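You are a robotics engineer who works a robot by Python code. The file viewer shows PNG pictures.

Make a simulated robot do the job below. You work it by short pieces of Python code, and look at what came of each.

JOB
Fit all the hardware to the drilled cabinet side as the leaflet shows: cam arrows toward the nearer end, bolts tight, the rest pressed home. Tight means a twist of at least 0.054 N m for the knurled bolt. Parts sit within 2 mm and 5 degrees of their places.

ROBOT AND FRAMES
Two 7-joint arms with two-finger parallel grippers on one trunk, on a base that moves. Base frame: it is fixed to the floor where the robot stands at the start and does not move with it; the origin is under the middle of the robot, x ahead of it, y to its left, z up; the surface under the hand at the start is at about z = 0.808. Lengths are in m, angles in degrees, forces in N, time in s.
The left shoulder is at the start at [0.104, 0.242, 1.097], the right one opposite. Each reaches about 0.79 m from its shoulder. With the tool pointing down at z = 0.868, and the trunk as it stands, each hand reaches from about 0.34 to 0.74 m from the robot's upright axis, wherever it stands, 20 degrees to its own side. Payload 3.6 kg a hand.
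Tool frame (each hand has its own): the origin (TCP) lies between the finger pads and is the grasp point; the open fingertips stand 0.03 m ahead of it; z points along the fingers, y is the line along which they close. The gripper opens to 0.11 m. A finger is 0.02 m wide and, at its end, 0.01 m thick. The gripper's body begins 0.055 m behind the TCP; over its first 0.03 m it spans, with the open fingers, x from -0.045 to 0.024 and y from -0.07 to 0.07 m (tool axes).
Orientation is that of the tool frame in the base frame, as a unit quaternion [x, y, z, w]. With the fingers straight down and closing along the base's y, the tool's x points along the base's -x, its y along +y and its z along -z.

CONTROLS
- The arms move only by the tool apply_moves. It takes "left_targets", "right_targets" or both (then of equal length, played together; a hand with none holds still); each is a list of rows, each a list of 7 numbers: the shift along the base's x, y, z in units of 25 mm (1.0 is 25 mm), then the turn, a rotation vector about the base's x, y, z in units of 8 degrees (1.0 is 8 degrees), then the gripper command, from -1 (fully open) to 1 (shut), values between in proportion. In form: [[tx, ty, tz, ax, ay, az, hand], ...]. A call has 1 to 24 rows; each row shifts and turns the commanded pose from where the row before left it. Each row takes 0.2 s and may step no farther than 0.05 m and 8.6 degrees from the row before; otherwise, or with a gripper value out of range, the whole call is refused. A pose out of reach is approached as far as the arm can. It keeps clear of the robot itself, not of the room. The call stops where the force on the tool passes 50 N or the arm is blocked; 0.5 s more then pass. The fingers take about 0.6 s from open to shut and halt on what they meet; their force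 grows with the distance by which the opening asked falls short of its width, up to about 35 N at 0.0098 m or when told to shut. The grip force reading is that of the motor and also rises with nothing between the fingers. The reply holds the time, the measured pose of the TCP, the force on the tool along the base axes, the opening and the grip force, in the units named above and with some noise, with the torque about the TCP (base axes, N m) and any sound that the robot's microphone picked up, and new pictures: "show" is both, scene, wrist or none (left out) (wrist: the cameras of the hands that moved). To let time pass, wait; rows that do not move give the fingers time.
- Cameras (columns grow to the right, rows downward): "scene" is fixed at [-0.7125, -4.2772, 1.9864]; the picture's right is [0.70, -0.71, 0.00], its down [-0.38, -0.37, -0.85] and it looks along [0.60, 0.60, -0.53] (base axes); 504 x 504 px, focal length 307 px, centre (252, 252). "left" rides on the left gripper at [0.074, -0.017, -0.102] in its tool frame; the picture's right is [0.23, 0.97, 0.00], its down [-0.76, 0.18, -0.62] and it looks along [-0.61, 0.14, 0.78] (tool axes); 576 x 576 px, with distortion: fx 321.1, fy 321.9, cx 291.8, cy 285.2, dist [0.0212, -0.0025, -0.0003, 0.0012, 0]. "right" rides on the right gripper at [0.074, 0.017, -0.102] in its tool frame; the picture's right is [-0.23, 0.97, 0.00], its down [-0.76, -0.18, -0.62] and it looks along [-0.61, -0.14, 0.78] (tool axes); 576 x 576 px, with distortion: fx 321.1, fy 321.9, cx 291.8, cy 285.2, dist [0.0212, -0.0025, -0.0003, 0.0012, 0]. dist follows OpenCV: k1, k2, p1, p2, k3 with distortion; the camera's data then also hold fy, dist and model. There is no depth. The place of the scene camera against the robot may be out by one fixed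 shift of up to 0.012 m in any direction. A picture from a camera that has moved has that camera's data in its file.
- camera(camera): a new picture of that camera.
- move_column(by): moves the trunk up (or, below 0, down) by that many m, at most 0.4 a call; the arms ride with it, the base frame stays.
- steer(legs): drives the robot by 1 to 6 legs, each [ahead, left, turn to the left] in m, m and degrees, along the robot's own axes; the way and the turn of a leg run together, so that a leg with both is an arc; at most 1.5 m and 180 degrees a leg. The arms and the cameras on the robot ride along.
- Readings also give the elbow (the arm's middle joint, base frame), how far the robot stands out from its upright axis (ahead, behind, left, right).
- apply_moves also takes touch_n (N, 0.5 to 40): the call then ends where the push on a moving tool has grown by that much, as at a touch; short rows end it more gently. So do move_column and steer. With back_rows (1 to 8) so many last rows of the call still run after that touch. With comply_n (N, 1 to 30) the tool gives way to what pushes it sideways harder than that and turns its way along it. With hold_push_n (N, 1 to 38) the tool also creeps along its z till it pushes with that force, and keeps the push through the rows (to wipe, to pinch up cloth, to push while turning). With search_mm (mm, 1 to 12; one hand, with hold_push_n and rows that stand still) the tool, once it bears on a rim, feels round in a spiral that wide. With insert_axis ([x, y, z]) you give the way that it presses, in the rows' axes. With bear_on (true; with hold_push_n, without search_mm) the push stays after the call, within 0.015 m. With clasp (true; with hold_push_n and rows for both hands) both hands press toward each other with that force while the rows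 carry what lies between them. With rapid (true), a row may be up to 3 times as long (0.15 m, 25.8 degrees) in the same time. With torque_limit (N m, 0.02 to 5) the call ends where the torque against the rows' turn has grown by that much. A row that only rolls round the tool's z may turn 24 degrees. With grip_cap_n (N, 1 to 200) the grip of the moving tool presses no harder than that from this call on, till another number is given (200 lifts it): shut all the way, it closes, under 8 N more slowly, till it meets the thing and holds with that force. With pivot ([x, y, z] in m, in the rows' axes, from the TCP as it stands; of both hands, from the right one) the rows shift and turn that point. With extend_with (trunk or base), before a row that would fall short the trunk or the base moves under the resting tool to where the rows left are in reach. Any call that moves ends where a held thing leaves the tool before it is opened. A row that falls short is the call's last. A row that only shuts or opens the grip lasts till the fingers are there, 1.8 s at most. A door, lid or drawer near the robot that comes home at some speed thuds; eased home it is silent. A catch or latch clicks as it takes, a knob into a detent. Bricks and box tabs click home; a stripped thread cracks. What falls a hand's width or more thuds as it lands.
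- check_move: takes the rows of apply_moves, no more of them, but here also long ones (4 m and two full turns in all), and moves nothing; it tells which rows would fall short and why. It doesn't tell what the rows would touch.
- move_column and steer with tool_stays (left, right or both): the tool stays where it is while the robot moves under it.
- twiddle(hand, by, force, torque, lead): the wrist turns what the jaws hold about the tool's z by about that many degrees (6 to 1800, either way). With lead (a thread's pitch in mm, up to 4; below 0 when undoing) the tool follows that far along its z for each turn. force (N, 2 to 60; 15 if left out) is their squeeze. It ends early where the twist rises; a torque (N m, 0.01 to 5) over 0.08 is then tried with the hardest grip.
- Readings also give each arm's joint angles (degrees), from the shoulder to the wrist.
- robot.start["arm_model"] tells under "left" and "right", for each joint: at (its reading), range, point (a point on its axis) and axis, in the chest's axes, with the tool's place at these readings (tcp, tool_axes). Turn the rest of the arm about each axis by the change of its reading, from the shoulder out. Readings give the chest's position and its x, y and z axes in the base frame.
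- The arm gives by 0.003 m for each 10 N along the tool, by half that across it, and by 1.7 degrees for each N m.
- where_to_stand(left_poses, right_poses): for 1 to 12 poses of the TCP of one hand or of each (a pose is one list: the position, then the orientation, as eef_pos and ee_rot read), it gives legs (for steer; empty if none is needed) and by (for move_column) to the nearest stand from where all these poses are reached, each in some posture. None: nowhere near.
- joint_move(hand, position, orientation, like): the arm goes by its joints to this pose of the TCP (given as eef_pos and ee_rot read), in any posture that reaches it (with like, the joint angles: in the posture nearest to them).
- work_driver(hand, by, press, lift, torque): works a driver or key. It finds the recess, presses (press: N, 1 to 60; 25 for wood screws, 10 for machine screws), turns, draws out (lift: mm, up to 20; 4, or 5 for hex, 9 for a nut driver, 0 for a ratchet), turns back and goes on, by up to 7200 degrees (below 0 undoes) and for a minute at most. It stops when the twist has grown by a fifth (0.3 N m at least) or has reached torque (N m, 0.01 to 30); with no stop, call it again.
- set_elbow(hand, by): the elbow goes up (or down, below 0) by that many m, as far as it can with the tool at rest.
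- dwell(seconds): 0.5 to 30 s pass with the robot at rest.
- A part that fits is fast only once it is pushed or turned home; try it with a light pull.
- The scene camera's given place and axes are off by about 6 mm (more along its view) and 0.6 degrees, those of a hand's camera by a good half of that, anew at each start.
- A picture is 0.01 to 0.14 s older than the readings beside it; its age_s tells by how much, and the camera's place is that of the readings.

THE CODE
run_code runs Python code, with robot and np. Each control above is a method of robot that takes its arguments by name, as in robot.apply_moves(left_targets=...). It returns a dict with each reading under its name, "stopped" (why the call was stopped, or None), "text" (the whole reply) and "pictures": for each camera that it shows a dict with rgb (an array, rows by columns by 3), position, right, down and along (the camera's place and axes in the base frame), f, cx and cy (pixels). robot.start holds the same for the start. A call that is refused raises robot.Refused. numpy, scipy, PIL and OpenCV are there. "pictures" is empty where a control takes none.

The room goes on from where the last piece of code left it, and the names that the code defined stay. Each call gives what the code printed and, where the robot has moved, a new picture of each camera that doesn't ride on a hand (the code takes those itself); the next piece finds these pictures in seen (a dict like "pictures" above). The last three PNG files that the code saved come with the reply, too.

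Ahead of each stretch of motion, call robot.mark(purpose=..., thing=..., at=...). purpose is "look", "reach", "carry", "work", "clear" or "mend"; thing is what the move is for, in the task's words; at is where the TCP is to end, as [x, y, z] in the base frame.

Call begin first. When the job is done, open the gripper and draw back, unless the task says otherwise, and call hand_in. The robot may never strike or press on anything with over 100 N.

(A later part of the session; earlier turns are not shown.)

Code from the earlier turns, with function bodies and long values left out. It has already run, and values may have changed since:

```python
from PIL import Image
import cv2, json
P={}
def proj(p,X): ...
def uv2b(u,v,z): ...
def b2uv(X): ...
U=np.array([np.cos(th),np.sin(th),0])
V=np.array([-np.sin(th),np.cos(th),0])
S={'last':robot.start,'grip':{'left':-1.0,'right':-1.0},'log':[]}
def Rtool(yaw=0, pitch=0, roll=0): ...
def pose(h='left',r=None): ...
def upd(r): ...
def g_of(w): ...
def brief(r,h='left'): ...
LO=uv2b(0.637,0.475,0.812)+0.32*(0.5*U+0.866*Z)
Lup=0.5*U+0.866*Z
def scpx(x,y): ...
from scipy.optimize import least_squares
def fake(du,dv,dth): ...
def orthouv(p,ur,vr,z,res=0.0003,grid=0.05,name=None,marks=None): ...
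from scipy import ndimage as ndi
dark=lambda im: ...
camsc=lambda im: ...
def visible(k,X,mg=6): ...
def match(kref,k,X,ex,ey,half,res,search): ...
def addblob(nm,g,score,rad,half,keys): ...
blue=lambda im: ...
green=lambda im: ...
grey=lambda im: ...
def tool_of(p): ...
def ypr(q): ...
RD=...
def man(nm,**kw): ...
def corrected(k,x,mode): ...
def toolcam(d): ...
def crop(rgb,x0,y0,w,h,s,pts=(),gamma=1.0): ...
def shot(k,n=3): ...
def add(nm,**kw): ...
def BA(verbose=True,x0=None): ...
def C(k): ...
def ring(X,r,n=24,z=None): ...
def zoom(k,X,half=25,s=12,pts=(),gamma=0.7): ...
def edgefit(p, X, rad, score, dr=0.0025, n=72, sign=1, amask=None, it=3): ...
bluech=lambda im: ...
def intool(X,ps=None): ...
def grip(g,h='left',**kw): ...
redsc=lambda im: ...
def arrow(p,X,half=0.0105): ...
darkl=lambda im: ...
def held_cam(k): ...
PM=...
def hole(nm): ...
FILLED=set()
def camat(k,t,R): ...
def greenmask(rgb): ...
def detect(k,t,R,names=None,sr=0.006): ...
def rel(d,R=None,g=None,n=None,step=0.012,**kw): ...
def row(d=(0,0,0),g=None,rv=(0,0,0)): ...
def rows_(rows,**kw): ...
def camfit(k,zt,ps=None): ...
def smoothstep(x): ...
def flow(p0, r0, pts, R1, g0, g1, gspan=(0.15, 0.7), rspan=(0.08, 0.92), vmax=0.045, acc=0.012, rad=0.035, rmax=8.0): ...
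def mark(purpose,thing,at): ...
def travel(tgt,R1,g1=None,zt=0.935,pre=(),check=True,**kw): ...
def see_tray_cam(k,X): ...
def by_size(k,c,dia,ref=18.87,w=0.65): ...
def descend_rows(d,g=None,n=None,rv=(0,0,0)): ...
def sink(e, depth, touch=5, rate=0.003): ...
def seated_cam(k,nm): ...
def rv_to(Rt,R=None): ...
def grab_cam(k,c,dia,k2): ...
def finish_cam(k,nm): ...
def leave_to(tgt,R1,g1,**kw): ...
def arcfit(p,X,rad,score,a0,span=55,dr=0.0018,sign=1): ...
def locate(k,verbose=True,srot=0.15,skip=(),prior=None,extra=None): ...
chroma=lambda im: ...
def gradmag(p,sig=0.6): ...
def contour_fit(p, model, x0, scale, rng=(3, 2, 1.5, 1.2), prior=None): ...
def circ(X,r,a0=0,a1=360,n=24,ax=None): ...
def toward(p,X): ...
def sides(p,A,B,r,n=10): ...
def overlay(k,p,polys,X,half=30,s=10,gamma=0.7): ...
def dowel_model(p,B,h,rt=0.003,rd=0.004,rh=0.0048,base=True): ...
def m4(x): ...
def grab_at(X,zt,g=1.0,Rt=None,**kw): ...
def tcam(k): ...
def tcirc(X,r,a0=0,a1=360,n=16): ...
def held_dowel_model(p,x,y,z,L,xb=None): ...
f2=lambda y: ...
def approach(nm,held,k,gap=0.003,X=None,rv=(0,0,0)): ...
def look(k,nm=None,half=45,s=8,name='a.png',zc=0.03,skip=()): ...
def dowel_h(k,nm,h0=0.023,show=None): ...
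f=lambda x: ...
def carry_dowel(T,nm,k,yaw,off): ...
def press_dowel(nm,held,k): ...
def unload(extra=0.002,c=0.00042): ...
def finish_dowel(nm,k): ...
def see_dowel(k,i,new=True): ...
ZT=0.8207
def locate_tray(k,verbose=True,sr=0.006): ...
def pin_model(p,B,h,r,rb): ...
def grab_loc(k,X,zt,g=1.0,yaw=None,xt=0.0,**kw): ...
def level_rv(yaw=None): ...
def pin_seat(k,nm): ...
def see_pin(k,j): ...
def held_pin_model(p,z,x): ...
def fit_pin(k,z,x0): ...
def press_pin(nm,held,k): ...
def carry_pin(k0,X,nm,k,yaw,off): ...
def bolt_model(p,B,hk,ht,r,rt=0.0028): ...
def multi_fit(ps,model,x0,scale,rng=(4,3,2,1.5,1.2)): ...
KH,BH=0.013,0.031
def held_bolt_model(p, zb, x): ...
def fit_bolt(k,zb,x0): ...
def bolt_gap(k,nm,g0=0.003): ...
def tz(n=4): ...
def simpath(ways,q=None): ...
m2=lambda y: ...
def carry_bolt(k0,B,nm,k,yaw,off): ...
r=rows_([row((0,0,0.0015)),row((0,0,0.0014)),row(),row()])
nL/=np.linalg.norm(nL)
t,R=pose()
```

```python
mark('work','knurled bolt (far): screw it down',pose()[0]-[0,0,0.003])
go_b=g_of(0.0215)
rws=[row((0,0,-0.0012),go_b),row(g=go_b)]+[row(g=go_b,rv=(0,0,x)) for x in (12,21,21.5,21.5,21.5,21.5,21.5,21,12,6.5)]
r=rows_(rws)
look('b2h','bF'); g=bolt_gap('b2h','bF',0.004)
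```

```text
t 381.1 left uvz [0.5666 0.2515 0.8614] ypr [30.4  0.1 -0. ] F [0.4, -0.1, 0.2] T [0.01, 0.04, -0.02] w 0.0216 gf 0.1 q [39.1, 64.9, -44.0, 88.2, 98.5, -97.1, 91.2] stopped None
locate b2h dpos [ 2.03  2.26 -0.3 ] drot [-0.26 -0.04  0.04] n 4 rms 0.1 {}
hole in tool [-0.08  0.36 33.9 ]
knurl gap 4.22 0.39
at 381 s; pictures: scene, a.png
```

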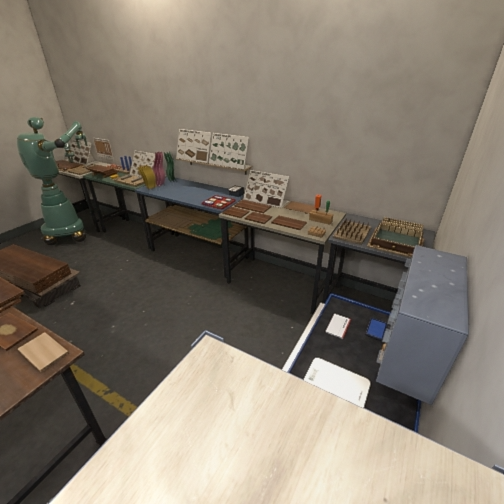

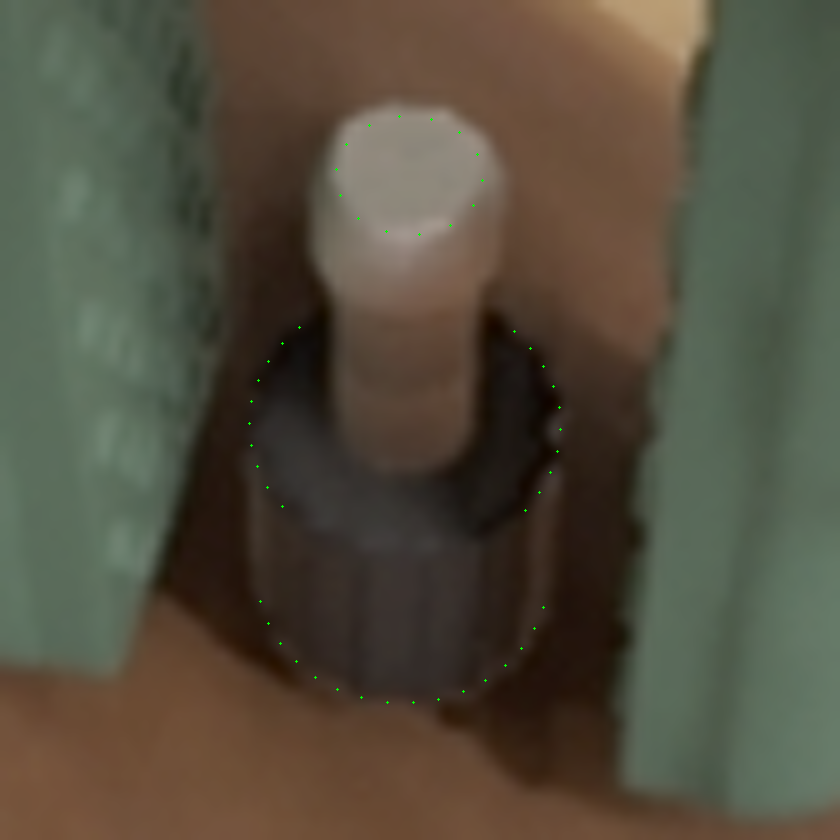

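```python
r=upd(robot.twiddle(hand='left',by=1800,force=18,torque=0.07,lead=0.8)); print(r['text']); S['grip']['left']=g_of(r['left_width'])
look('b2i','bF'); g=bolt_gap('b2i','bF',0.001)
```

```text
t: 451.8
left_eef_pos: [0.4793, 0.3932, 0.8559]
left_ee_rot: [0.555, 0.832, 0.0, -0.002]
left_force: [-0.6, 0.5, -0.9]
left_mean force: [-0.32, 0.21, 0.37]
left_ft_torque: [0.0, -0.01, -0.01]
left_width: 0.022
left_finger_force: 0.1
left_joint angles: [40.4, 65.0, -46.3, 87.7, 98.4, -95.8, -22.5]
left_elbow: [0.2025, 0.4418, 1.1078]
right_eef_pos: [0.407, -0.5119, 1.2202]
right_ee_rot: [0.46, 0.888, 0.001, 0.0]
right_force: [0.5, 0.1, 0.1]
right_mean force: [-0.26, 0.11, 0.12]
right_ft_torque: [-0.02, 0.0, -0.04]
right_width: 0.1102
right_finger_force: 0.1
right_joint angles: [146.2, 78.0, -110.6, 105.0, -135.6, 151.5, -159.4]
right_elbow: [0.1668, -0.6146, 1.2837]
trunk travel left (down, up): [-0.337, 0.426]
robot x, y, heading: [0.0393, -0.0726, -0.2]
stands out: [0.502, 0.312, 0.584, 0.607]
chest position: [0.0804, -0.0713, 1.2243]
chest axes: [[0.9932, -0.0002, -0.1167], [0.0002, 1.0, 0.0], [0.1167, 0.0, 0.9932]]
fingers rolled: 1245.0
strokes: 9
stopped: the twist at the wrist rose to the torque asked for
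Traceback (most recent call last):
  File "code68", line 9, in look
    t,R=locate(k,prior=P[k0]['loc'][0]+RD[k][0]-RD[k0][0],skip=(nm,)+tuple(skip))
        ~~~~~~^^^^^^^^^^^^^^^^^^^^^^^^^^^^^^^^^^^^^^^^^^^^^^^^^^^^^^^^^^^^^^^^^^^
  File "code60", line 24, in locate
    s=least_squares(f,np.zeros(6),loss='soft_l1'); t,R=mk(s.x)
  File "code60", line 23, in f
    def f(x): return np.r_[((proj(camat(k,*mk(x)),X)-ob)/0.15).ravel(),x[:3]/sp_,x[3:5]/srot,x[5]/0.2]
                             ~~~~^^^^^^^^^^^^^^^^^^^
  File "code2", line 6, in proj
    X=np.atleast_2d(np.array(X,float)); c=(X-p['position'])@camR(p).T
                                           ~^~~~~~~~~~~~~~
ValueError: operands could not be broadcast together with shapes (1,0) (3,)
at 452 s; pictures: scene
```

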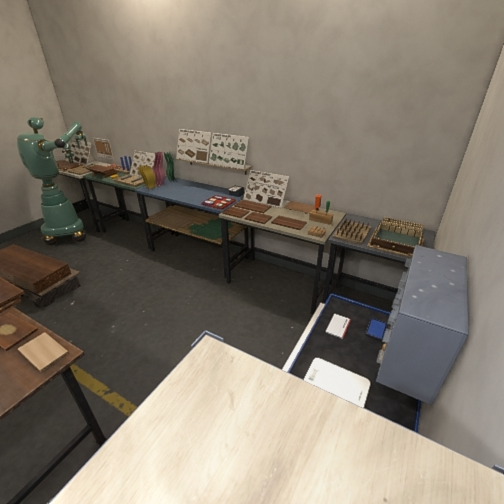

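```python
k='b2i'; brief(S['last'])
P[k]['loc']=(P['b2h']['loc'][0]+RD[k][0]-RD['b2h'][0],RD[k][1]*RD['b2h'][1].inv()*P['b2h']['loc'][1])
print(np.round(intool(hole('bF'),P[k]['loc'])*1000,2))
p=camat(k,*P[k]['loc'])
m=lambda x:bolt_model(p,hole('bF')+x,KH,BH,0.0068,0.0029)[:4]
x,e=contour_fit(p,m,[0,0,0.001],np.array([1e-3]*3),rng=(4,3,2,1.5)); print(np.round(x*1000,2),e, np.round(intool(hole('bF')+x,P[k]['loc'])*1000,2))
Image.fromarray(overlay(k,p,m(x),hole('bF')+[0,0,0.014],42,10)).save('a.png')
Image.fromarray(P[k]['rgb'].astype(np.uint8)).resize((1000,1000)).save('b.png')
```

```text
t 451.8 left uvz [0.5669 0.2508 0.8559] ypr [-82.9  -0.2  -0.1] F [-0.6, 0.5, -0.9] T [0.0, -0.01, -0.01] w 0.022 gf 0.1 q [40.4, 65.0, -46.3, 87.7, 98.4, -95.8, -22.5] stopped the twist at the wrist rose to the torque asked for
[ 0.81 -0.09 28.41]
[-0.03 -0.52 -0.46] 0.19837131086414228 [ 0.34 -0.32 28.87]
at 452 s; pictures: a.png, b.png
```

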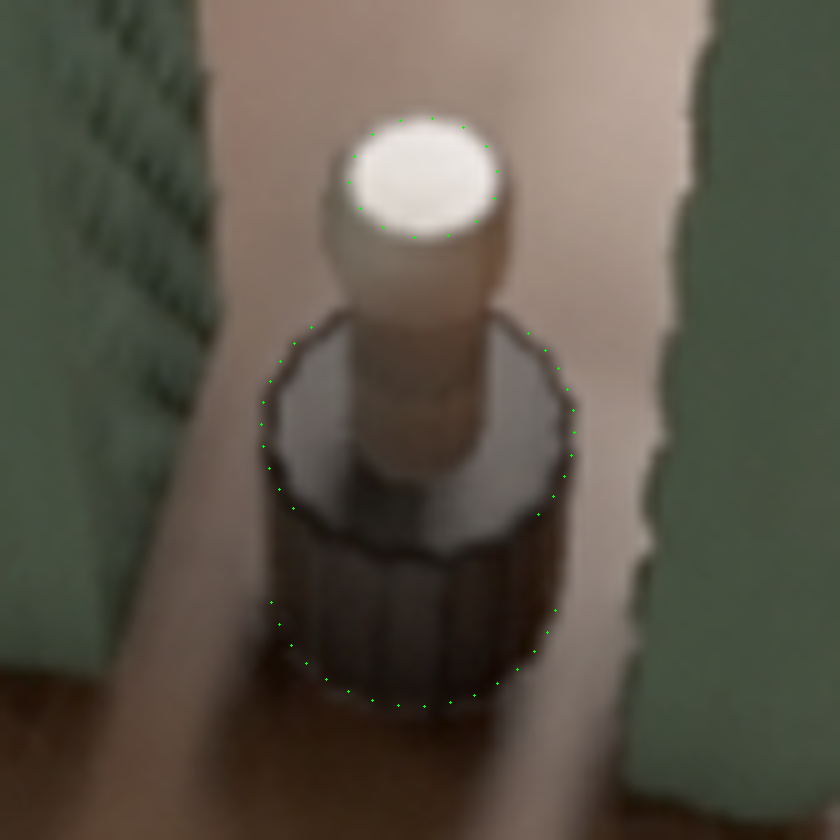

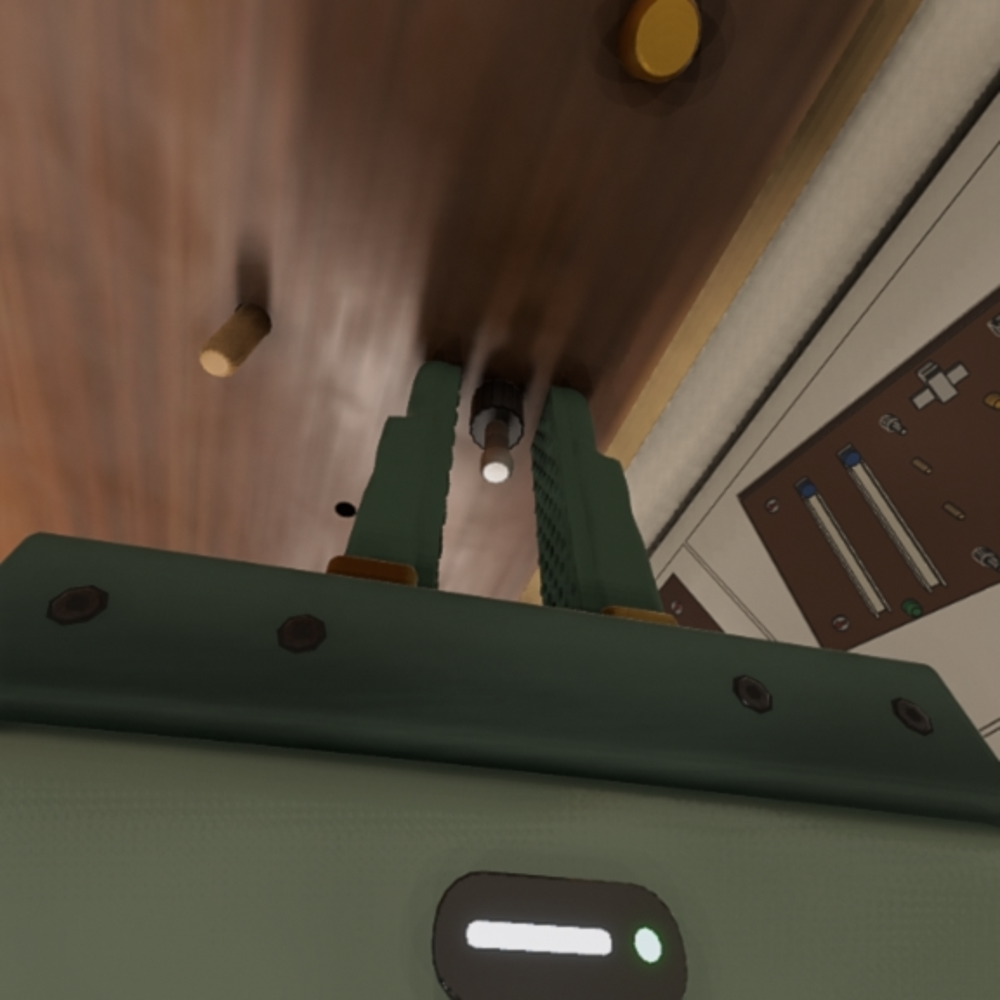

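```python
mark('work','knurled bolt (far): tighten',pose()[0]+[0,0,0.001])
r=rows_([row((0,0,0.001),1.0),row(g=1.0),row(g=1.0),row(g=1.0),row(g=1.0),row(g=1.0),row(g=1.0)],grip_cap_n=22)
t0_,v0=tz(); print('base',t0_,v0)
for i in range(4):
    r=rows_([row(rv=(0,0,-3)),row(),row()]); t1,v=tz(3); print(i,round(t1-t0_,3),v)
    if t1-t0_>0.08: break
```

```text
t 453.3 left uvz [0.5678 0.2503 0.8569] ypr [-82.9  -0.1  -0.2] F [0.2, -2.4, -1.3] T [-0.03, -0.03, 0.0] w 0.0127 gf 20.1 q [40.5, 65.0, -46.3, 87.7, 98.6, -96.0, -22.5] stopped None
   | left_mean force: [-0.29, -1.23, 0.11]
base -0.0025000000000000005 [0.0, 0.03, -0.01, -0.03]
t 455.5 left uvz [0.5679 0.2504 0.8569] ypr [-85.7  -0.1  -0.2] F [-0.9, -1.2, 0.2] T [-0.04, 0.03, 0.11] w 0.0128 gf 20.5 q [40.5, 64.9, -46.2, 87.6, 98.6, -96.2, -25.3] stopped None
   | left_mean force: [-0.98, -1.53, 0.12]
0 0.099 [0.11, 0.1, 0.08]
at 457 s; pictures: scene
```

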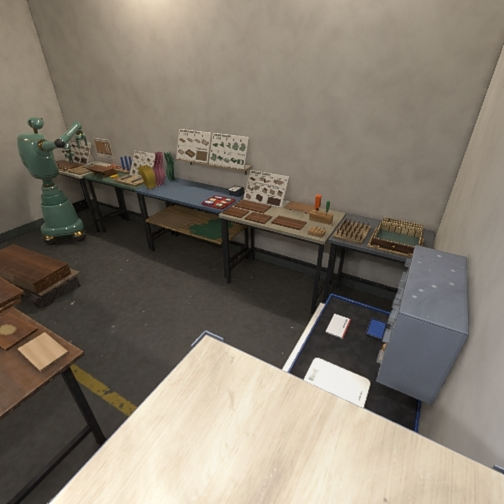

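```python
FILLED.add('bF')
for k in ['T1','T2','c3a','c4a','n1a','b1a','b2a','c4c']:
    print(k, np.round(b2uv(RD[k][0]),3), np.round(ypr(RD[k][1]),1), 'loc' in P[k])
Image.fromarray(P['T1']['rgb'].astype(np.uint8)).resize((1152,1152),Image.LANCZOS).save('a.png')
Image.fromarray(P['b2a']['rgb'].astype(np.uint8)).resize((1152,1152),Image.LANCZOS).save('b.png')
Image.fromarray(P['c4a']['rgb'].astype(np.uint8)).resize((1152,1152),Image.LANCZOS).save('c.png')
```

```text
T1 [ 0.574 -0.115  0.973] [ 0.  -0.   0.1] False
T2 [ 0.395 -0.124  0.977] [-34.8  -0.    0. ] False
c3a [ 0.526 -0.129  0.89 ] [-80.3  -0.5  -0.3] False
c4a [ 0.586 -0.133  0.893] [-61.8  -0.2  -0.1] False
n1a [ 0.459 -0.04   0.882] [-19.5  -0.2  -0. ] True
b1a [ 0.374 -0.21   0.895] [-20.   -0.    0.1] True
b2a [ 0.436 -0.212  0.895] [-20.3  -0.    0. ] True
c4c [0.566 0.096 0.893] [-1.243e+02  1.000e-01  1.000e-01] True
at 457 s; pictures: a.png, b.png, c.png
```

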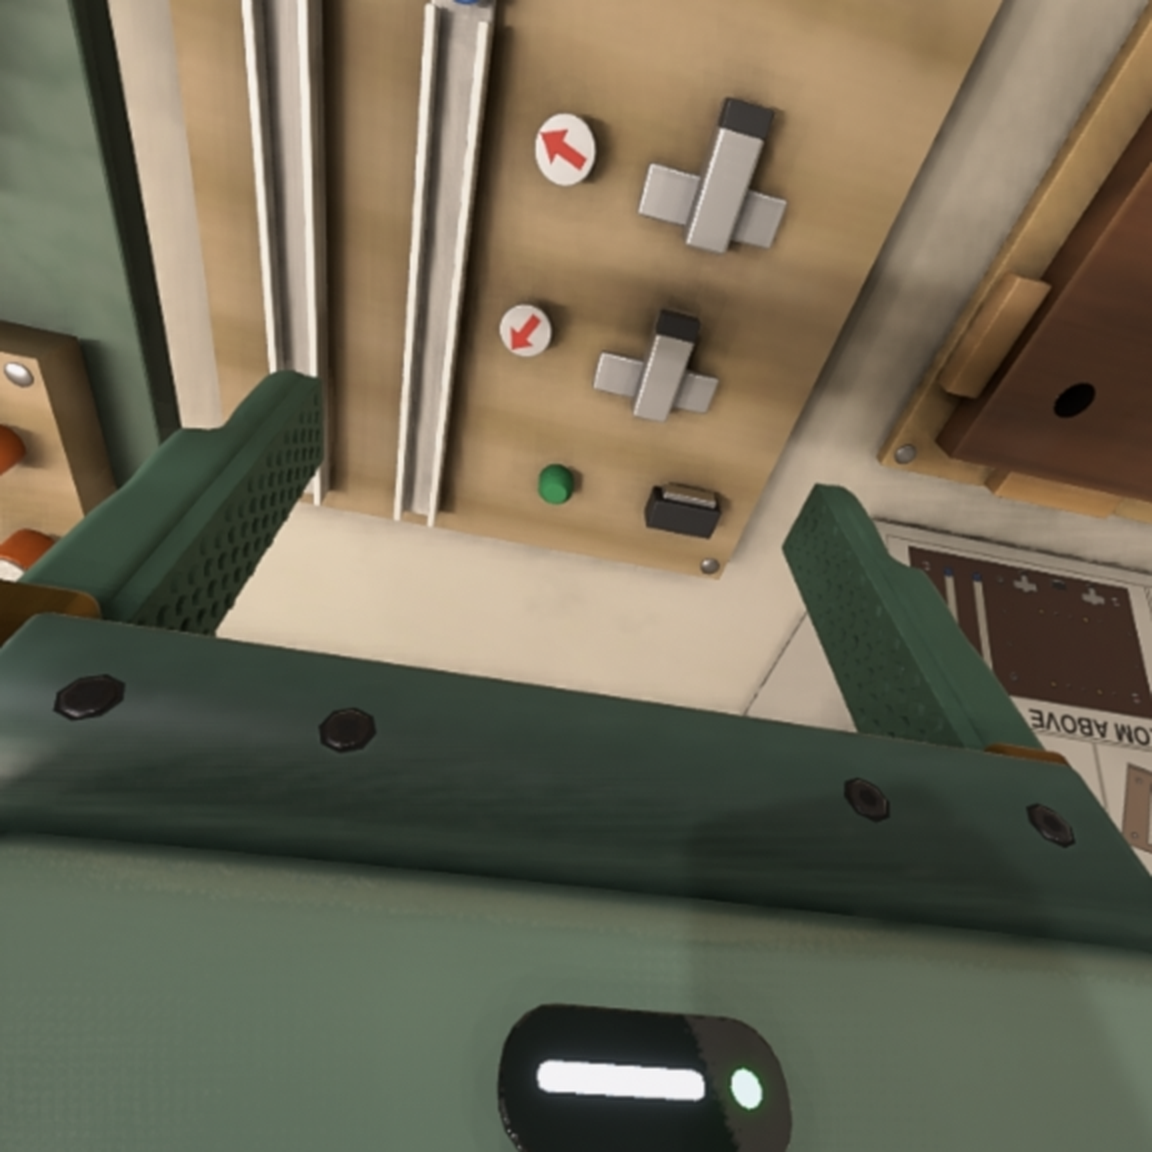

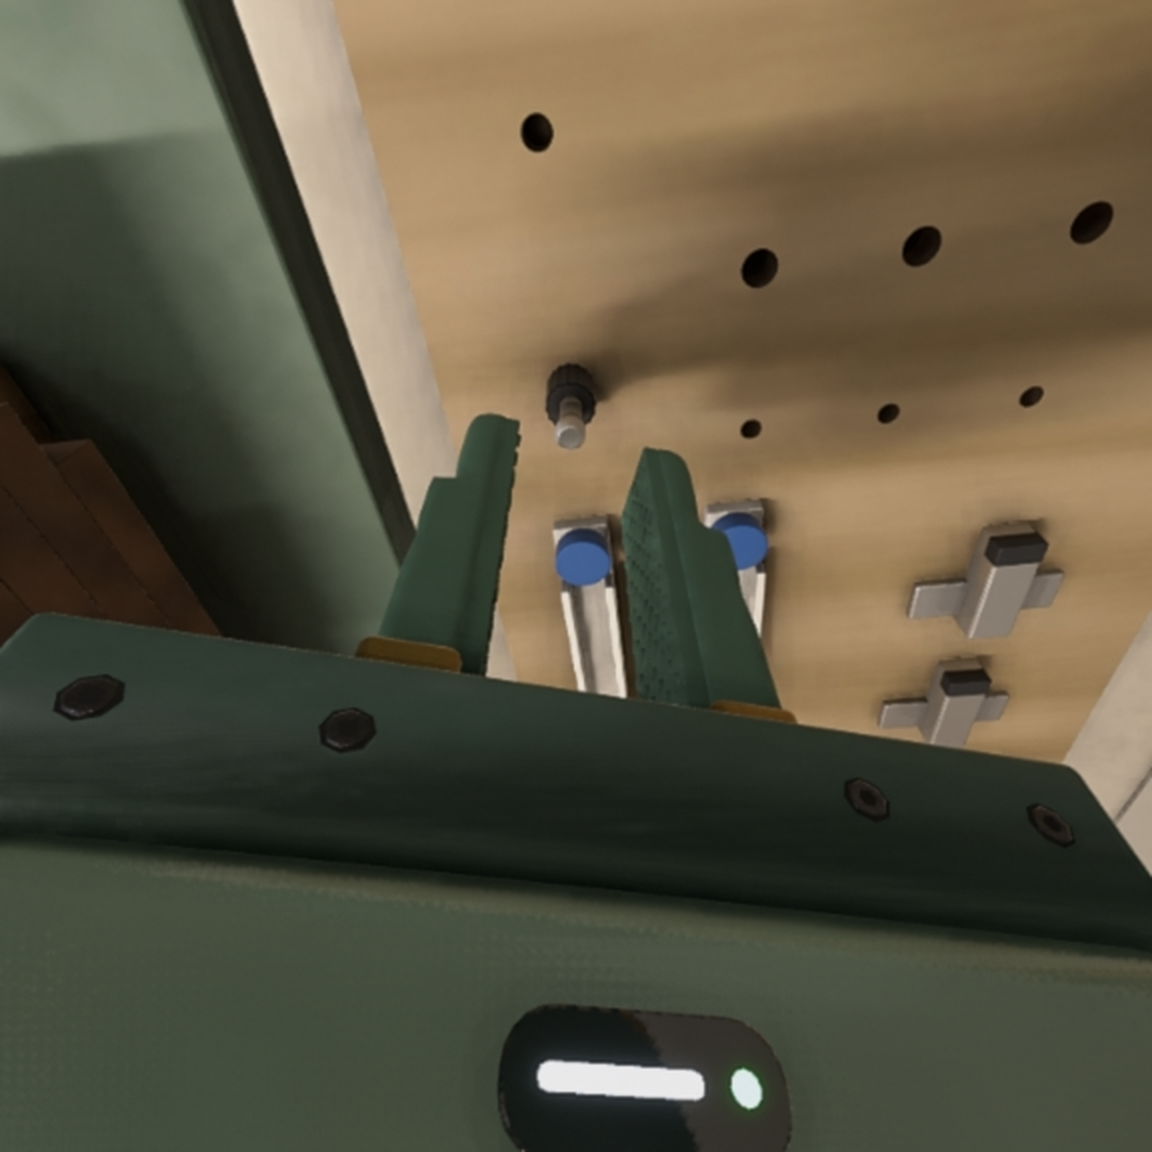

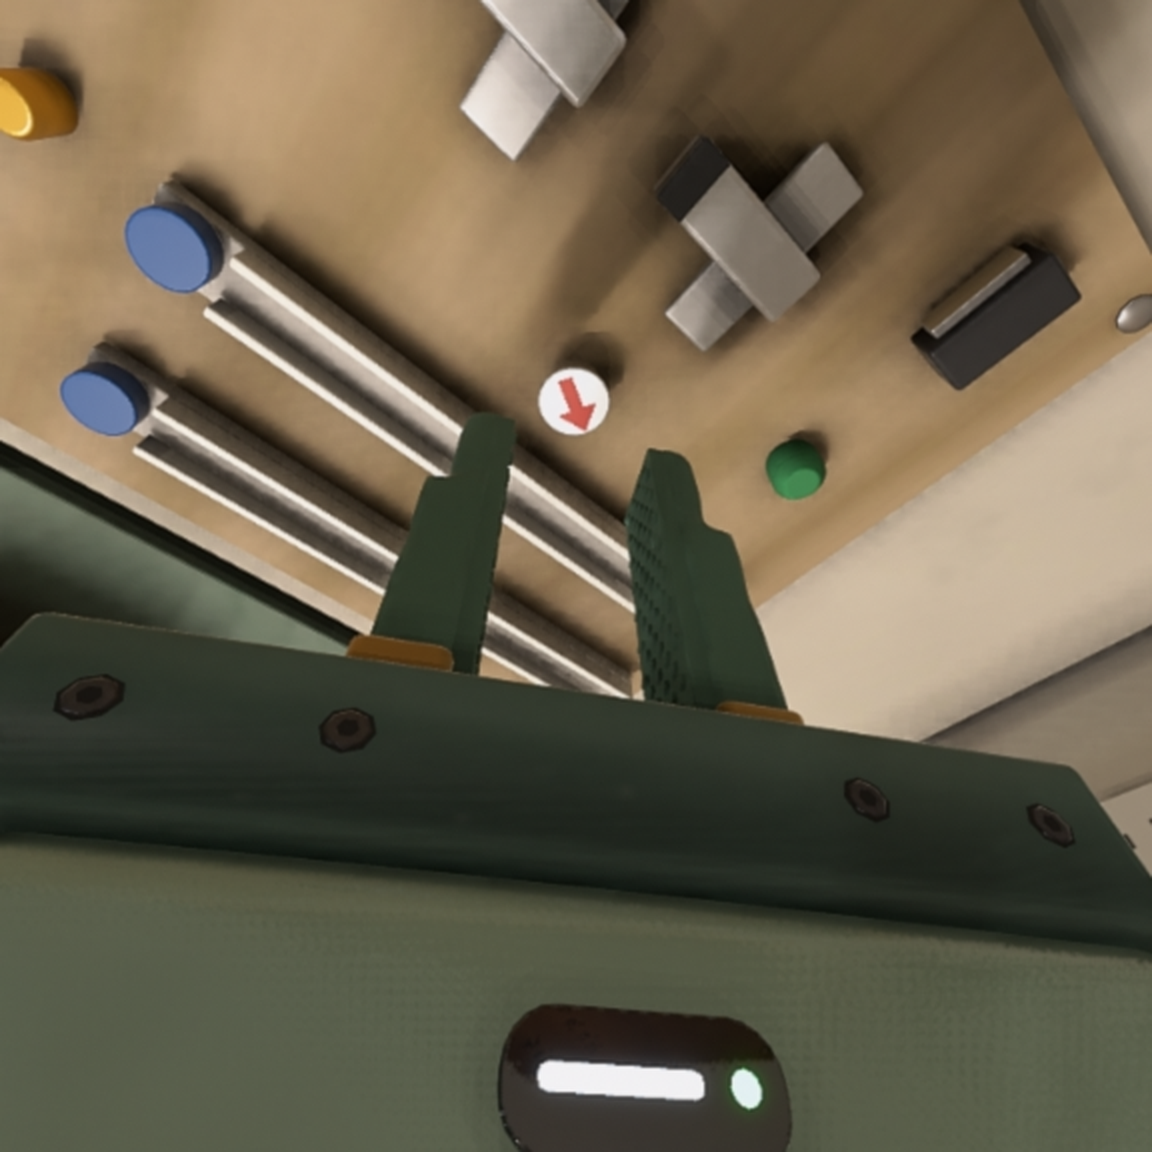

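```python
print({k:v for k,v in PM.items()})
a_=orthouv(C('c4a'),(0.46,0.69),(-0.24,-0.14),0.833,res=0.00025,grid=0.01)
b_=orthouv(C('T1'),(0.46,0.69),(-0.24,-0.14),0.833,res=0.00025,grid=0.01)
c_=orthouv(C('c3a'),(0.46,0.69),(-0.24,-0.14),0.833,res=0.00025,grid=0.01)
Image.fromarray(np.hstack([a_,b_,c_])).save('a.png')
```

```text
{'cNL': (35, 34, 15), 'cFL': (225, 34, 15), 'cNR': (35, 446, 15), 'cFR': (225, 446, 15), 'dLN': (98, 18, 8), 'dLF': (162, 18, 8), 'dMN': (98, 288, 8), 'dMF': (162, 288, 8), 'bN': (35, 288, 5.2), 'bF': (225, 288, 5.2), 'r1N': (66, 340, 10), 'r1F': (194, 340, 6), 'r2N': (66, 400, 10), 'r2F': (194, 400, 6), 'bump': (243.2, 370, 8.1), 'h1a': (37, 69, 8), 'h1b': (37, 101, 8), 'h2a': (37, 219, 8), 'h2b': (37, 251, 8), 'ka': (22, 152, 5), 'kb': (22, 168, 5), 'pN1': (85, 80, 5), 'pF1': (225, 80, 5), 'pN2': (85, 112, 5), 'pF2': (225, 112, 5), 'pN3': (85, 144, 5), 'pF3': (225, 144, 5), 'pN4': (85, 176, 5), 'pF4': (225, 176, 5), 'pN5': (85, 208, 5), 'pF5': (225, 208, 5)}
at 457 s; pictures: a.png
```

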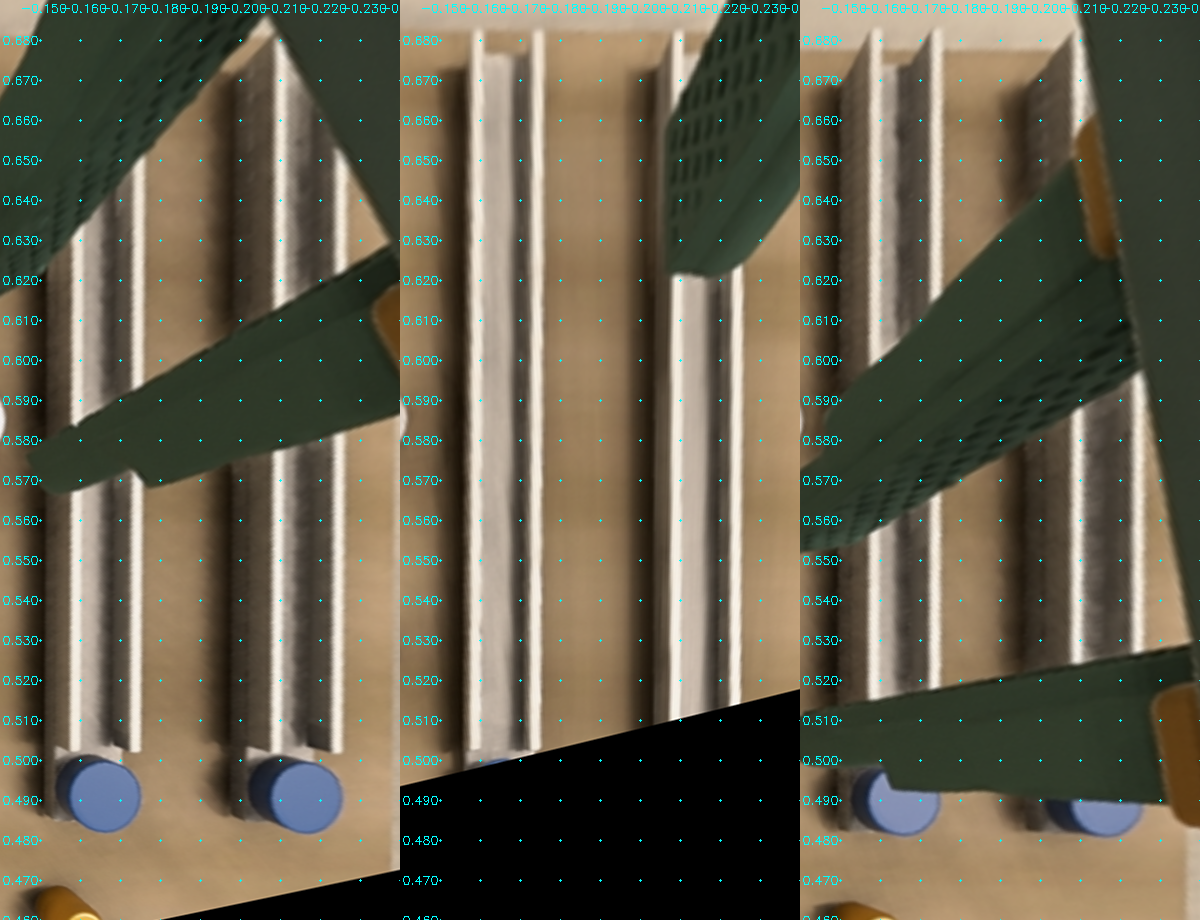

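```python
def lin(a,b,n=20): return np.linspace(np.array(a,float),np.array(b,float),n)
def rframe(u0,v0,yaw,z0):
    e1=np.cos(np.radians(yaw))*U+np.sin(np.radians(yaw))*V; e2=np.cross([0,0,1.],e1); O=uv2b(u0,v0,z0)
    return lambda a,b,c:O+a*e1+b*e2+np.array([0,0,c]),(e1,e2)
def rmodel(p,x):
    # x: roller centre u, v, yaw, roller top, roller r, wall top, outer, inner, wall start, wall end, second runner dv, du, yaw2
    out=[]
    for (u0,v0,yw) in ((x[0],x[1],x[2]),(x[0]+x[11],x[1]+x[10],x[12])):
        f,ax=rframe(u0,v0,yw,ZT)
        c=f(0,0,x[3]); out.append(circ(c,x[4],n=28))
        for s_ in (1,-1):
            for w_ in (x[6],x[7]): out.append(lin(f(x[8]+0.003,s_*w_,x[5]),f(x[9]-0.003,s_*w_,x[5]),30))
            out.append(lin(f(x[8],s_*(x[7]+0.0007),x[5]),f(x[8],s_*(x[6]-0.0007),x[5]),3))
            out.append(lin(f(x[9],s_*(x[7]+0.0007),x[5]),f(x[9],s_*(x[6]-0.0007),x[5]),3))
    return out
ks=['b2a','b1a','n1a','T1','c4a','c3a']
ps=[camat(k,*P[k]['loc']) if 'loc' in P[k] else C(k) for k in ks]
# triangulate the roller tops first
def bluesc(rgb): rgb=rgb.astype(float); return rgb[...,2]-rgb[...,0]
for k,p in zip(ks,ps):
    out=[]
    for v_ in (-0.165,-0.215):
        try:
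            c,rr_,e=edgefit(p,uv2b(0.491,v_,0.836),0.009,bluech,dr=0.003); out.append((np.round(b2uv(c),4).tolist(),round(rr_,4),round(e,2)))
        except Exception as ex: out.append(str(ex)[:20])
    print(k,np.round(b2uv(p['position']),3),out)
ims=[orthouv(p,(0.47,0.53),(-0.235,-0.145),0.836,res=0.0002,grid=0.01) for p in ps]
Image.fromarray(np.vstack([np.hstack(ims[:3]),np.hstack(ims[3:])])).save('a.png')
```

```text
b2a [ 0.364 -0.201  0.998] [([0.4921, -0.1665, 0.836], np.float64(0.0095), 0.06), ([0.4917, -0.2154, 0.836], np.float64(0.0089), 0.18)]
b1a [ 0.3   -0.201  0.999] [([0.4905, -0.1634, 0.836], np.float64(0.0108), 0.15), ([0.4909, -0.215, 0.836], np.float64(0.0087), 0.07)]
n1a [ 0.384 -0.031  0.984] [([0.4915, -0.1649, 0.836], np.float64(0.009), 0.09), ([0.4915, -0.2146, 0.836], np.float64(0.009), 0.06)]
T1 [ 0.5   -0.131  1.076] ['Residuals are not fi', 'Residuals are not fi']
c4a [ 0.538 -0.075  0.996] [([0.4918, -0.1643, 0.836], np.float64(0.0083), 0.03), ([0.4915, -0.2136, 0.836], np.float64(0.0083), 0.03)]
c3a [ 0.499 -0.06   0.993] [([0.4904, -0.1636, 0.836], np.float64(0.0083), 0.04), ([0.4901, -0.2133, 0.836], np.float64(0.0083), 0.04)]
at 457 s; pictures: a.png
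```

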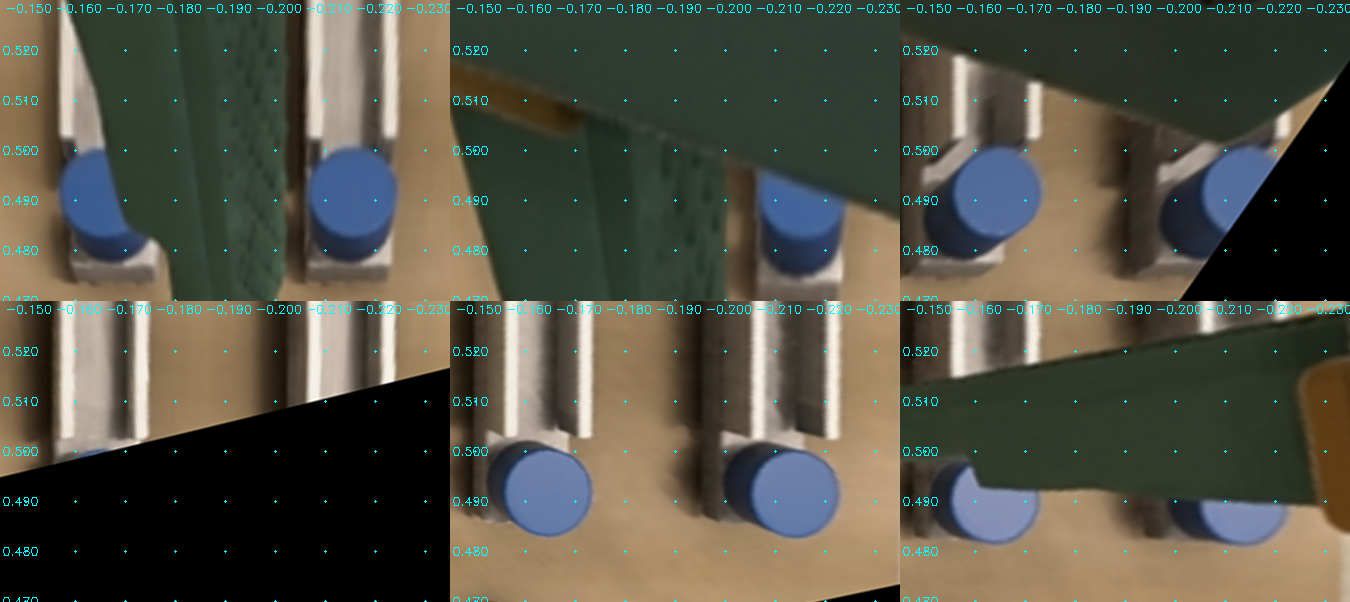

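```python
tgt=uv2b(0.570,-0.1645,0.893)
mark('clear','knurled bolt (far)',pose()[0]+[0,0,0.03])
gr=g_of(0.034)
r=rows_([row(g=g_of(0.026)),row(g=g_of(0.026)),row((0,0,0.006),g_of(0.026)),row((0,0,0.014),g_of(0.028))],grip_cap_n=200)
mark('reach','drawer runner (first)',tgt)
r=travel(tgt,Rtool(0),gr,zt=0.93)
print(r['left_elbow'])
shot('r1a'); Image.fromarray(P['r1a']['rgb'].astype(np.uint8)[::-1,::-1]).resize((1152,1152),Image.LANCZOS).save('a.png')
```

```text
t 458.4 left uvz [0.5665 0.2501 0.8767] ypr [-85.7  -0.2  -0.1] F [0.3, -0.4, -0.8] T [0.04, -0.01, 0.02] w 0.0283 gf 0.0 q [42.1, 66.5, -46.0, 89.8, 101.1, -99.1, -23.3] stopped None
t 462.3 left uvz [ 0.5691 -0.164   0.8948] ypr [ 0.  -0.2  0.5] F [-0.7, -0.2, 0.2] T [0.02, -0.01, -0.01] w 0.0332 gf 0.1 q [71.8, 10.0, -72.2, 63.6, 97.9, -110.2, 100.8] stopped None
[0.3878, 0.1949, 1.0968]
at 462 s; pictures: scene, a.png
```

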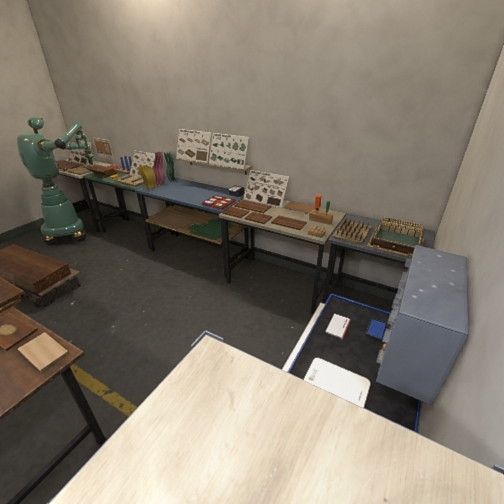

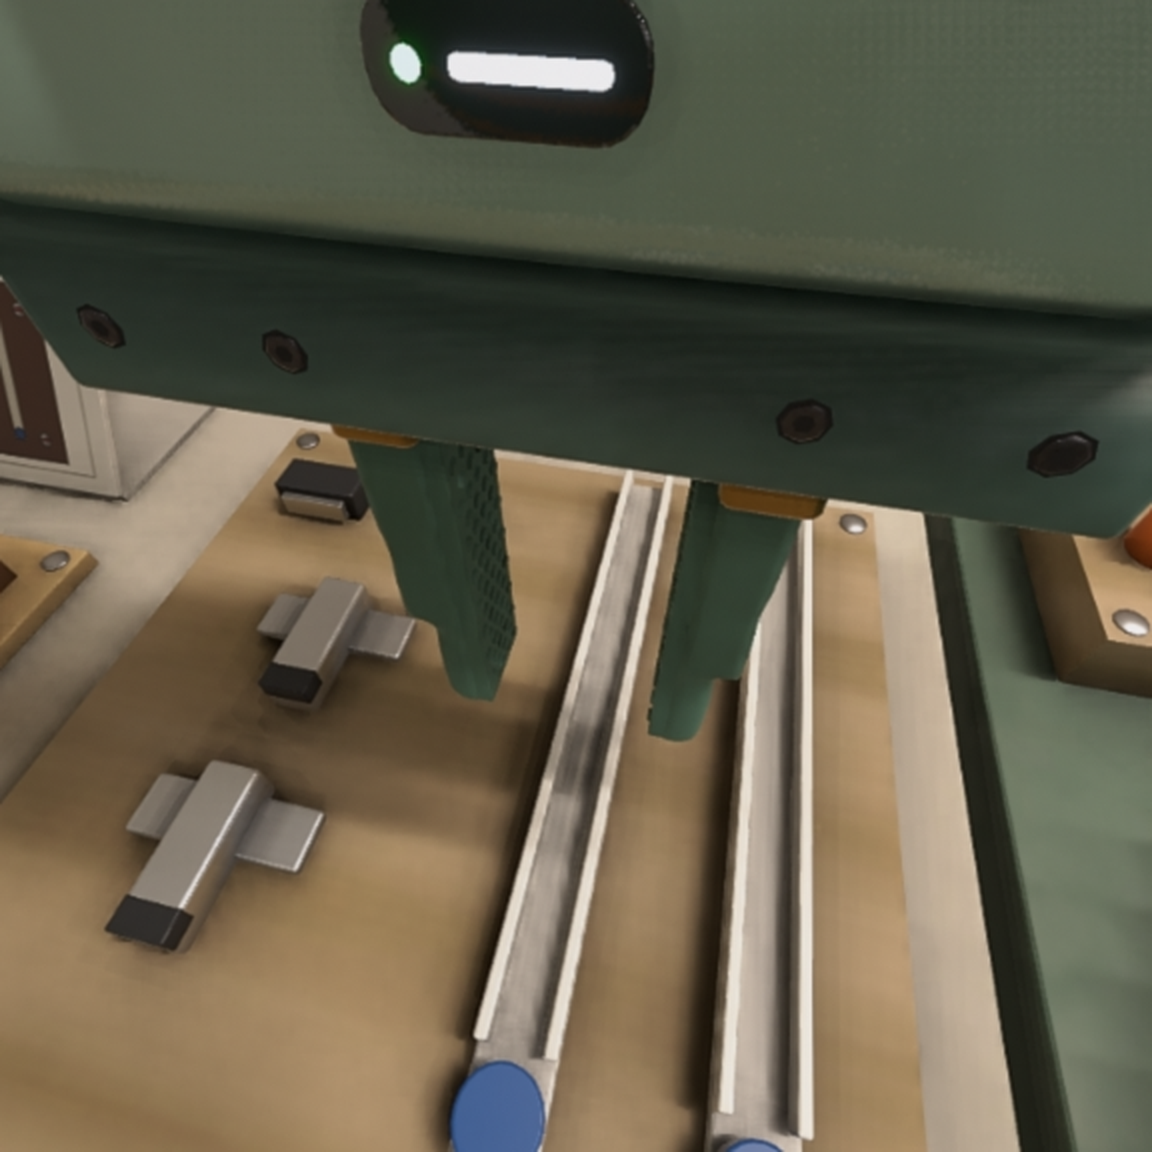

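```python
def vis(p,q,gm=None):
    uv=proj(p,q); ui=np.clip(uv.astype(int),0,575)
    if gm is None: gm=gmask(p)
    return (uv.min(1)>3)&(uv.max(1)<572)&~gm[ui[:,1],ui[:,0]]&(uv[:,1]<308+uv[:,0]*0.145)
def gmask(p): return cv2.dilate(cv2.morphologyEx(greenmask(p['rgb']).astype(np.uint8),cv2.MORPH_OPEN,np.ones((5,5))),np.ones((7,7))).astype(bool)
def sfit(p,model,x0,scale,rng=(3,2,1.5,1.2),prior=None,ret=False):
    # signed-edge fit: model(x) -> list of (polyline, inward offset vector(s) towards the brighter side or None)
    F=gradmag(p); x=np.array(x0,float); gm=gmask(p)
    for sr in rng:
        M=model(x); N=[];UV=[];SG=[];OK=[]
        for q,b in M:
            uv=proj(p,q); tg=np.gradient(uv,axis=0); tg/=np.linalg.norm(tg,axis=1,keepdims=True)+1e-9; n_=np.c_[tg[:,1],-tg[:,0]]
            SG.append(np.zeros(len(q)) if b is None else np.sign(((proj(p,q+b*1e-3)-uv)*n_).sum(1))); N.append(n_); UV.append(uv); OK.append(vis(p,q,gm))
        uv=np.vstack(UV); N=np.vstack(N); SG=np.concatenate(SG); OK=np.concatenate(OK); s=np.arange(-sr-0.6,sr+0.61,0.1)
        pts=(uv[:,None,:]+N[:,None,:]*s[None,:,None]).astype(np.float32)
        pr=cv2.remap(F,pts[...,0],pts[...,1],cv2.INTER_CUBIC); d_=ndi.gaussian_filter1d(pr,3,axis=1,order=1)[:,6:-6]; ss=s[6:-6]
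        lum=cv2.remap(cv2.GaussianBlur(p['rgb'].astype(np.float32).mean(2),(0,0),0.4),pts[...,0],pts[...,1],cv2.INTER_CUBIC); dl=ndi.gaussian_filter1d(lum,3,axis=1,order=1)[:,6:-6]
        g=np.where(SG[:,None]==0,np.linalg.norm(d_,axis=2)/ (np.percentile(np.linalg.norm(d_,axis=2).max(1)[OK],50)+1e-9),np.maximum(dl*SG[:,None],0)/(np.percentile(np.abs(dl).max(1)[OK],50)+1e-9))
        j=(g*np.exp(-0.5*(ss/(sr*1.2))**2)).argmax(1); w=np.clip(g[np.arange(len(j)),j],0,1)*((j>0)&(j<len(ss)-1))*OK; E=uv+N*ss[j][:,None]
        def f(y):
            r_=((np.vstack([proj(p,q) for q,_ in model(y*scale)])-E)*N).sum(1)*w
            return np.r_[r_,(y*scale-prior[0])/prior[1]*0.3] if prior is not None else r_
        so=least_squares(f,x/scale,loss='cauchy',f_scale=0.35); x=so.x*scale
    return x,float(np.median(np.abs(so.fun[:len(E)][w>0.3])))
def runner_edges(f,ax,D,roller=True):
    # D: roller r, roller top - wall top, outer, inner, wall start, wall end ; f's z=0 is the wall top
    e1,e2=ax; out=[]
    if roller: out.append((circ(f(0,0,D[1]),D[0],n=28,ax=ax),None))
    for s_ in (1,-1):
        out.append((lin(f(D[4]+0.002,s_*D[2],0),f(D[5]-0.003,s_*D[2],0),45),-s_*e2))
        out.append((lin(f(D[4]+0.002,s_*D[3],0),f(D[5]-0.003,s_*D[3],0),45),s_*e2))
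        out.append((lin(f(D[4],s_*(D[3]+0.0007),0),f(D[4],s_*(D[2]-0.0007),0),6),e1))
    return out
def two(x):
    return runner_edges(*rframe(x[0],x[1],x[2],x[3]),np.r_[x[4:9],0.19])+runner_edges(*rframe(x[0]+x[9],x[1]-0.05,x[10],x[3]),np.r_[x[4:9],0.19])
k='r1a'; p=C(k)
x0=np.array([0.4915,-0.1645,0,0.836,0.0086,0,0.0085,0.006,0.011,0,0]); sc_=np.array([1e-3,1e-3,0.3,1e-3,1e-3,1e-3,1e-3,1e-3,1e-3,1e-3,0.3])
x,e=sfit(p,two,x0,sc_,rng=(5,4,3,2,1.5,1.2),prior=(x0,np.array([5e-3,5e-3,2,3e-3,1e-3,5e-4,1e-3,1e-3,2e-3,1e-3,2]))); print(np.round(x,4),e)
im=np.ascontiguousarray(cv2.resize(p['rgb'].astype(np.uint8),None,fx=4,fy=4,interpolation=cv2.INTER_CUBIC))
for q,_ in two(x):
    for a,b in proj(p,q)[vis(p,q)]: cv2.circle(im,(int(round((a+.5)*4-.5)),int(round((b+.5)*4-.5))),1,(255,0,0),-1)
Image.fromarray(im[0:1400,600:1500][::-1,::-1].copy()).save('a.png')
```

```text
[ 4.914e-01 -1.658e-01 -1.393e-01  8.347e-01  9.800e-03 -0.000e+00
  8.900e-03  6.200e-03  1.000e-02 -1.000e-04 -1.883e-01] 0.09521232929168313
at 462 s; pictures: a.png
```

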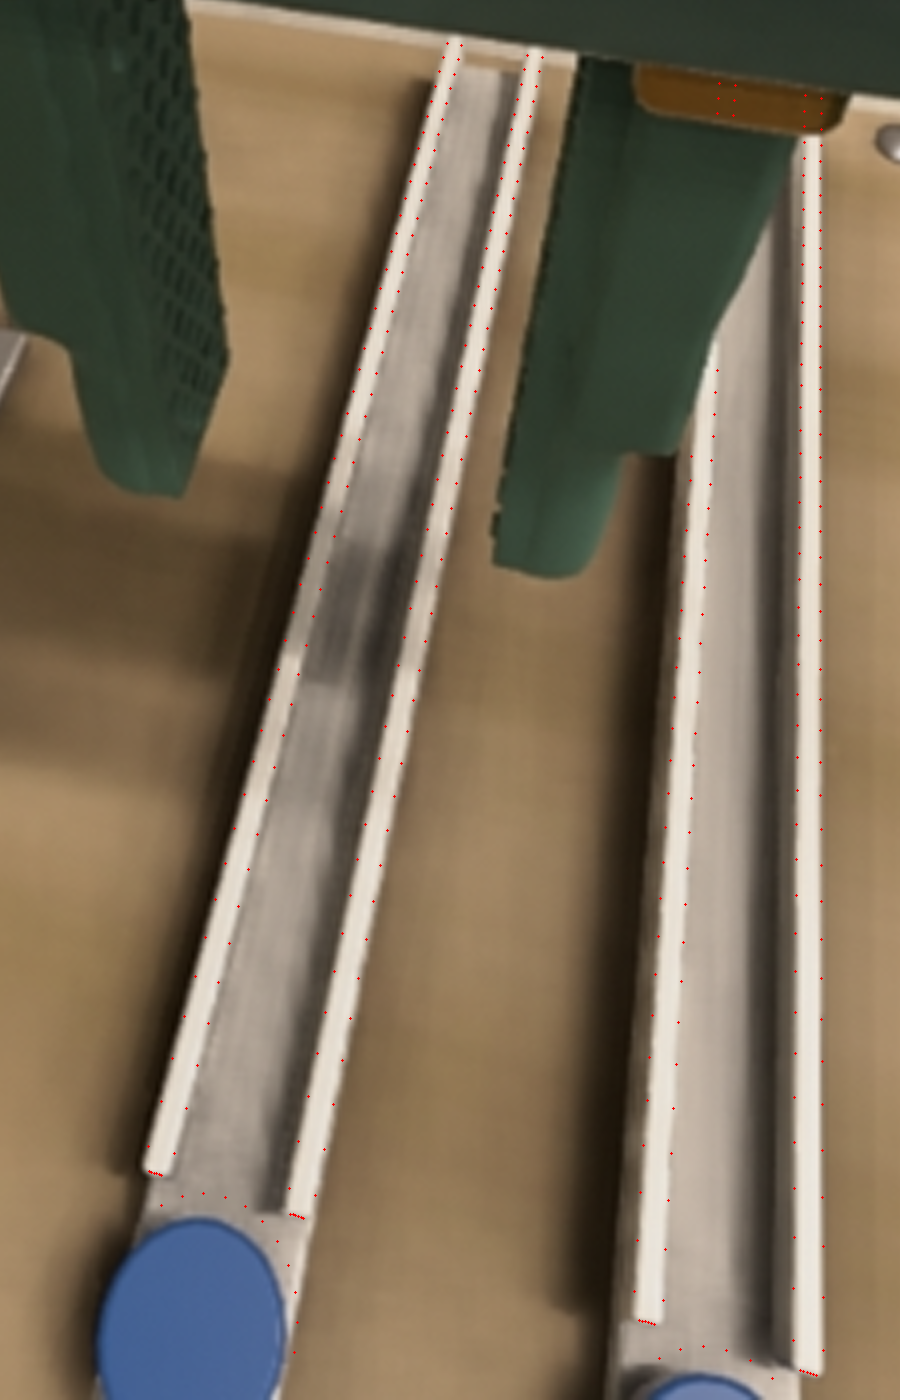

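```python
def gmask(p):
    rgb=p['rgb'].astype(float); m=greenmask(p['rgb'])&(rgb[...,2]<rgb[...,1]+8)
    return cv2.dilate(cv2.morphologyEx(m.astype(np.uint8),cv2.MORPH_OPEN,np.ones((5,5))),np.ones((7,7))).astype(bool)
x0=np.array([0.4905,-0.1658,-0.15,0.835,0.0086,0,0.0088,0.0062,0.011,0,-0.15])
x,e=sfit(p,two,x0,sc_,rng=(3,2,1.5,1.2),prior=(x0,np.array([5e-3,5e-3,2,3e-3,1e-3,2e-3,1e-3,1e-3,2e-3,1e-3,2]))); print(np.round(x,4).tolist(),e); xr=x.copy()
def show(p,M,box,s=4,name='a.png',gamma=1.0):
    im=np.ascontiguousarray(cv2.resize((255*(p['rgb']/255.)**gamma).astype(np.uint8),None,fx=s,fy=s,interpolation=cv2.INTER_CUBIC))
    for q,_ in M:
        for a,b in proj(p,q)[vis(p,q)]: cv2.circle(im,(int(round((a+.5)*s-.5)),int(round((b+.5)*s-.5))),1,(255,0,0),-1)
    x0_,y0_,x1_,y1_=[int(v*s) for v in box]; im=im[y0_:y1_,x0_:x1_][::-1,::-1].copy()
    if name: Image.fromarray(im).save(name)
    return im
show(p,two(x),(160,0,370,100),6);
```

```text
[0.4902, -0.1658, -0.1336, 0.8347, 0.0091, -0.0001, 0.0089, 0.0061, 0.0113, -0.0001, -0.1905] 0.09741020843103648
at 462 s; pictures: a.png
```

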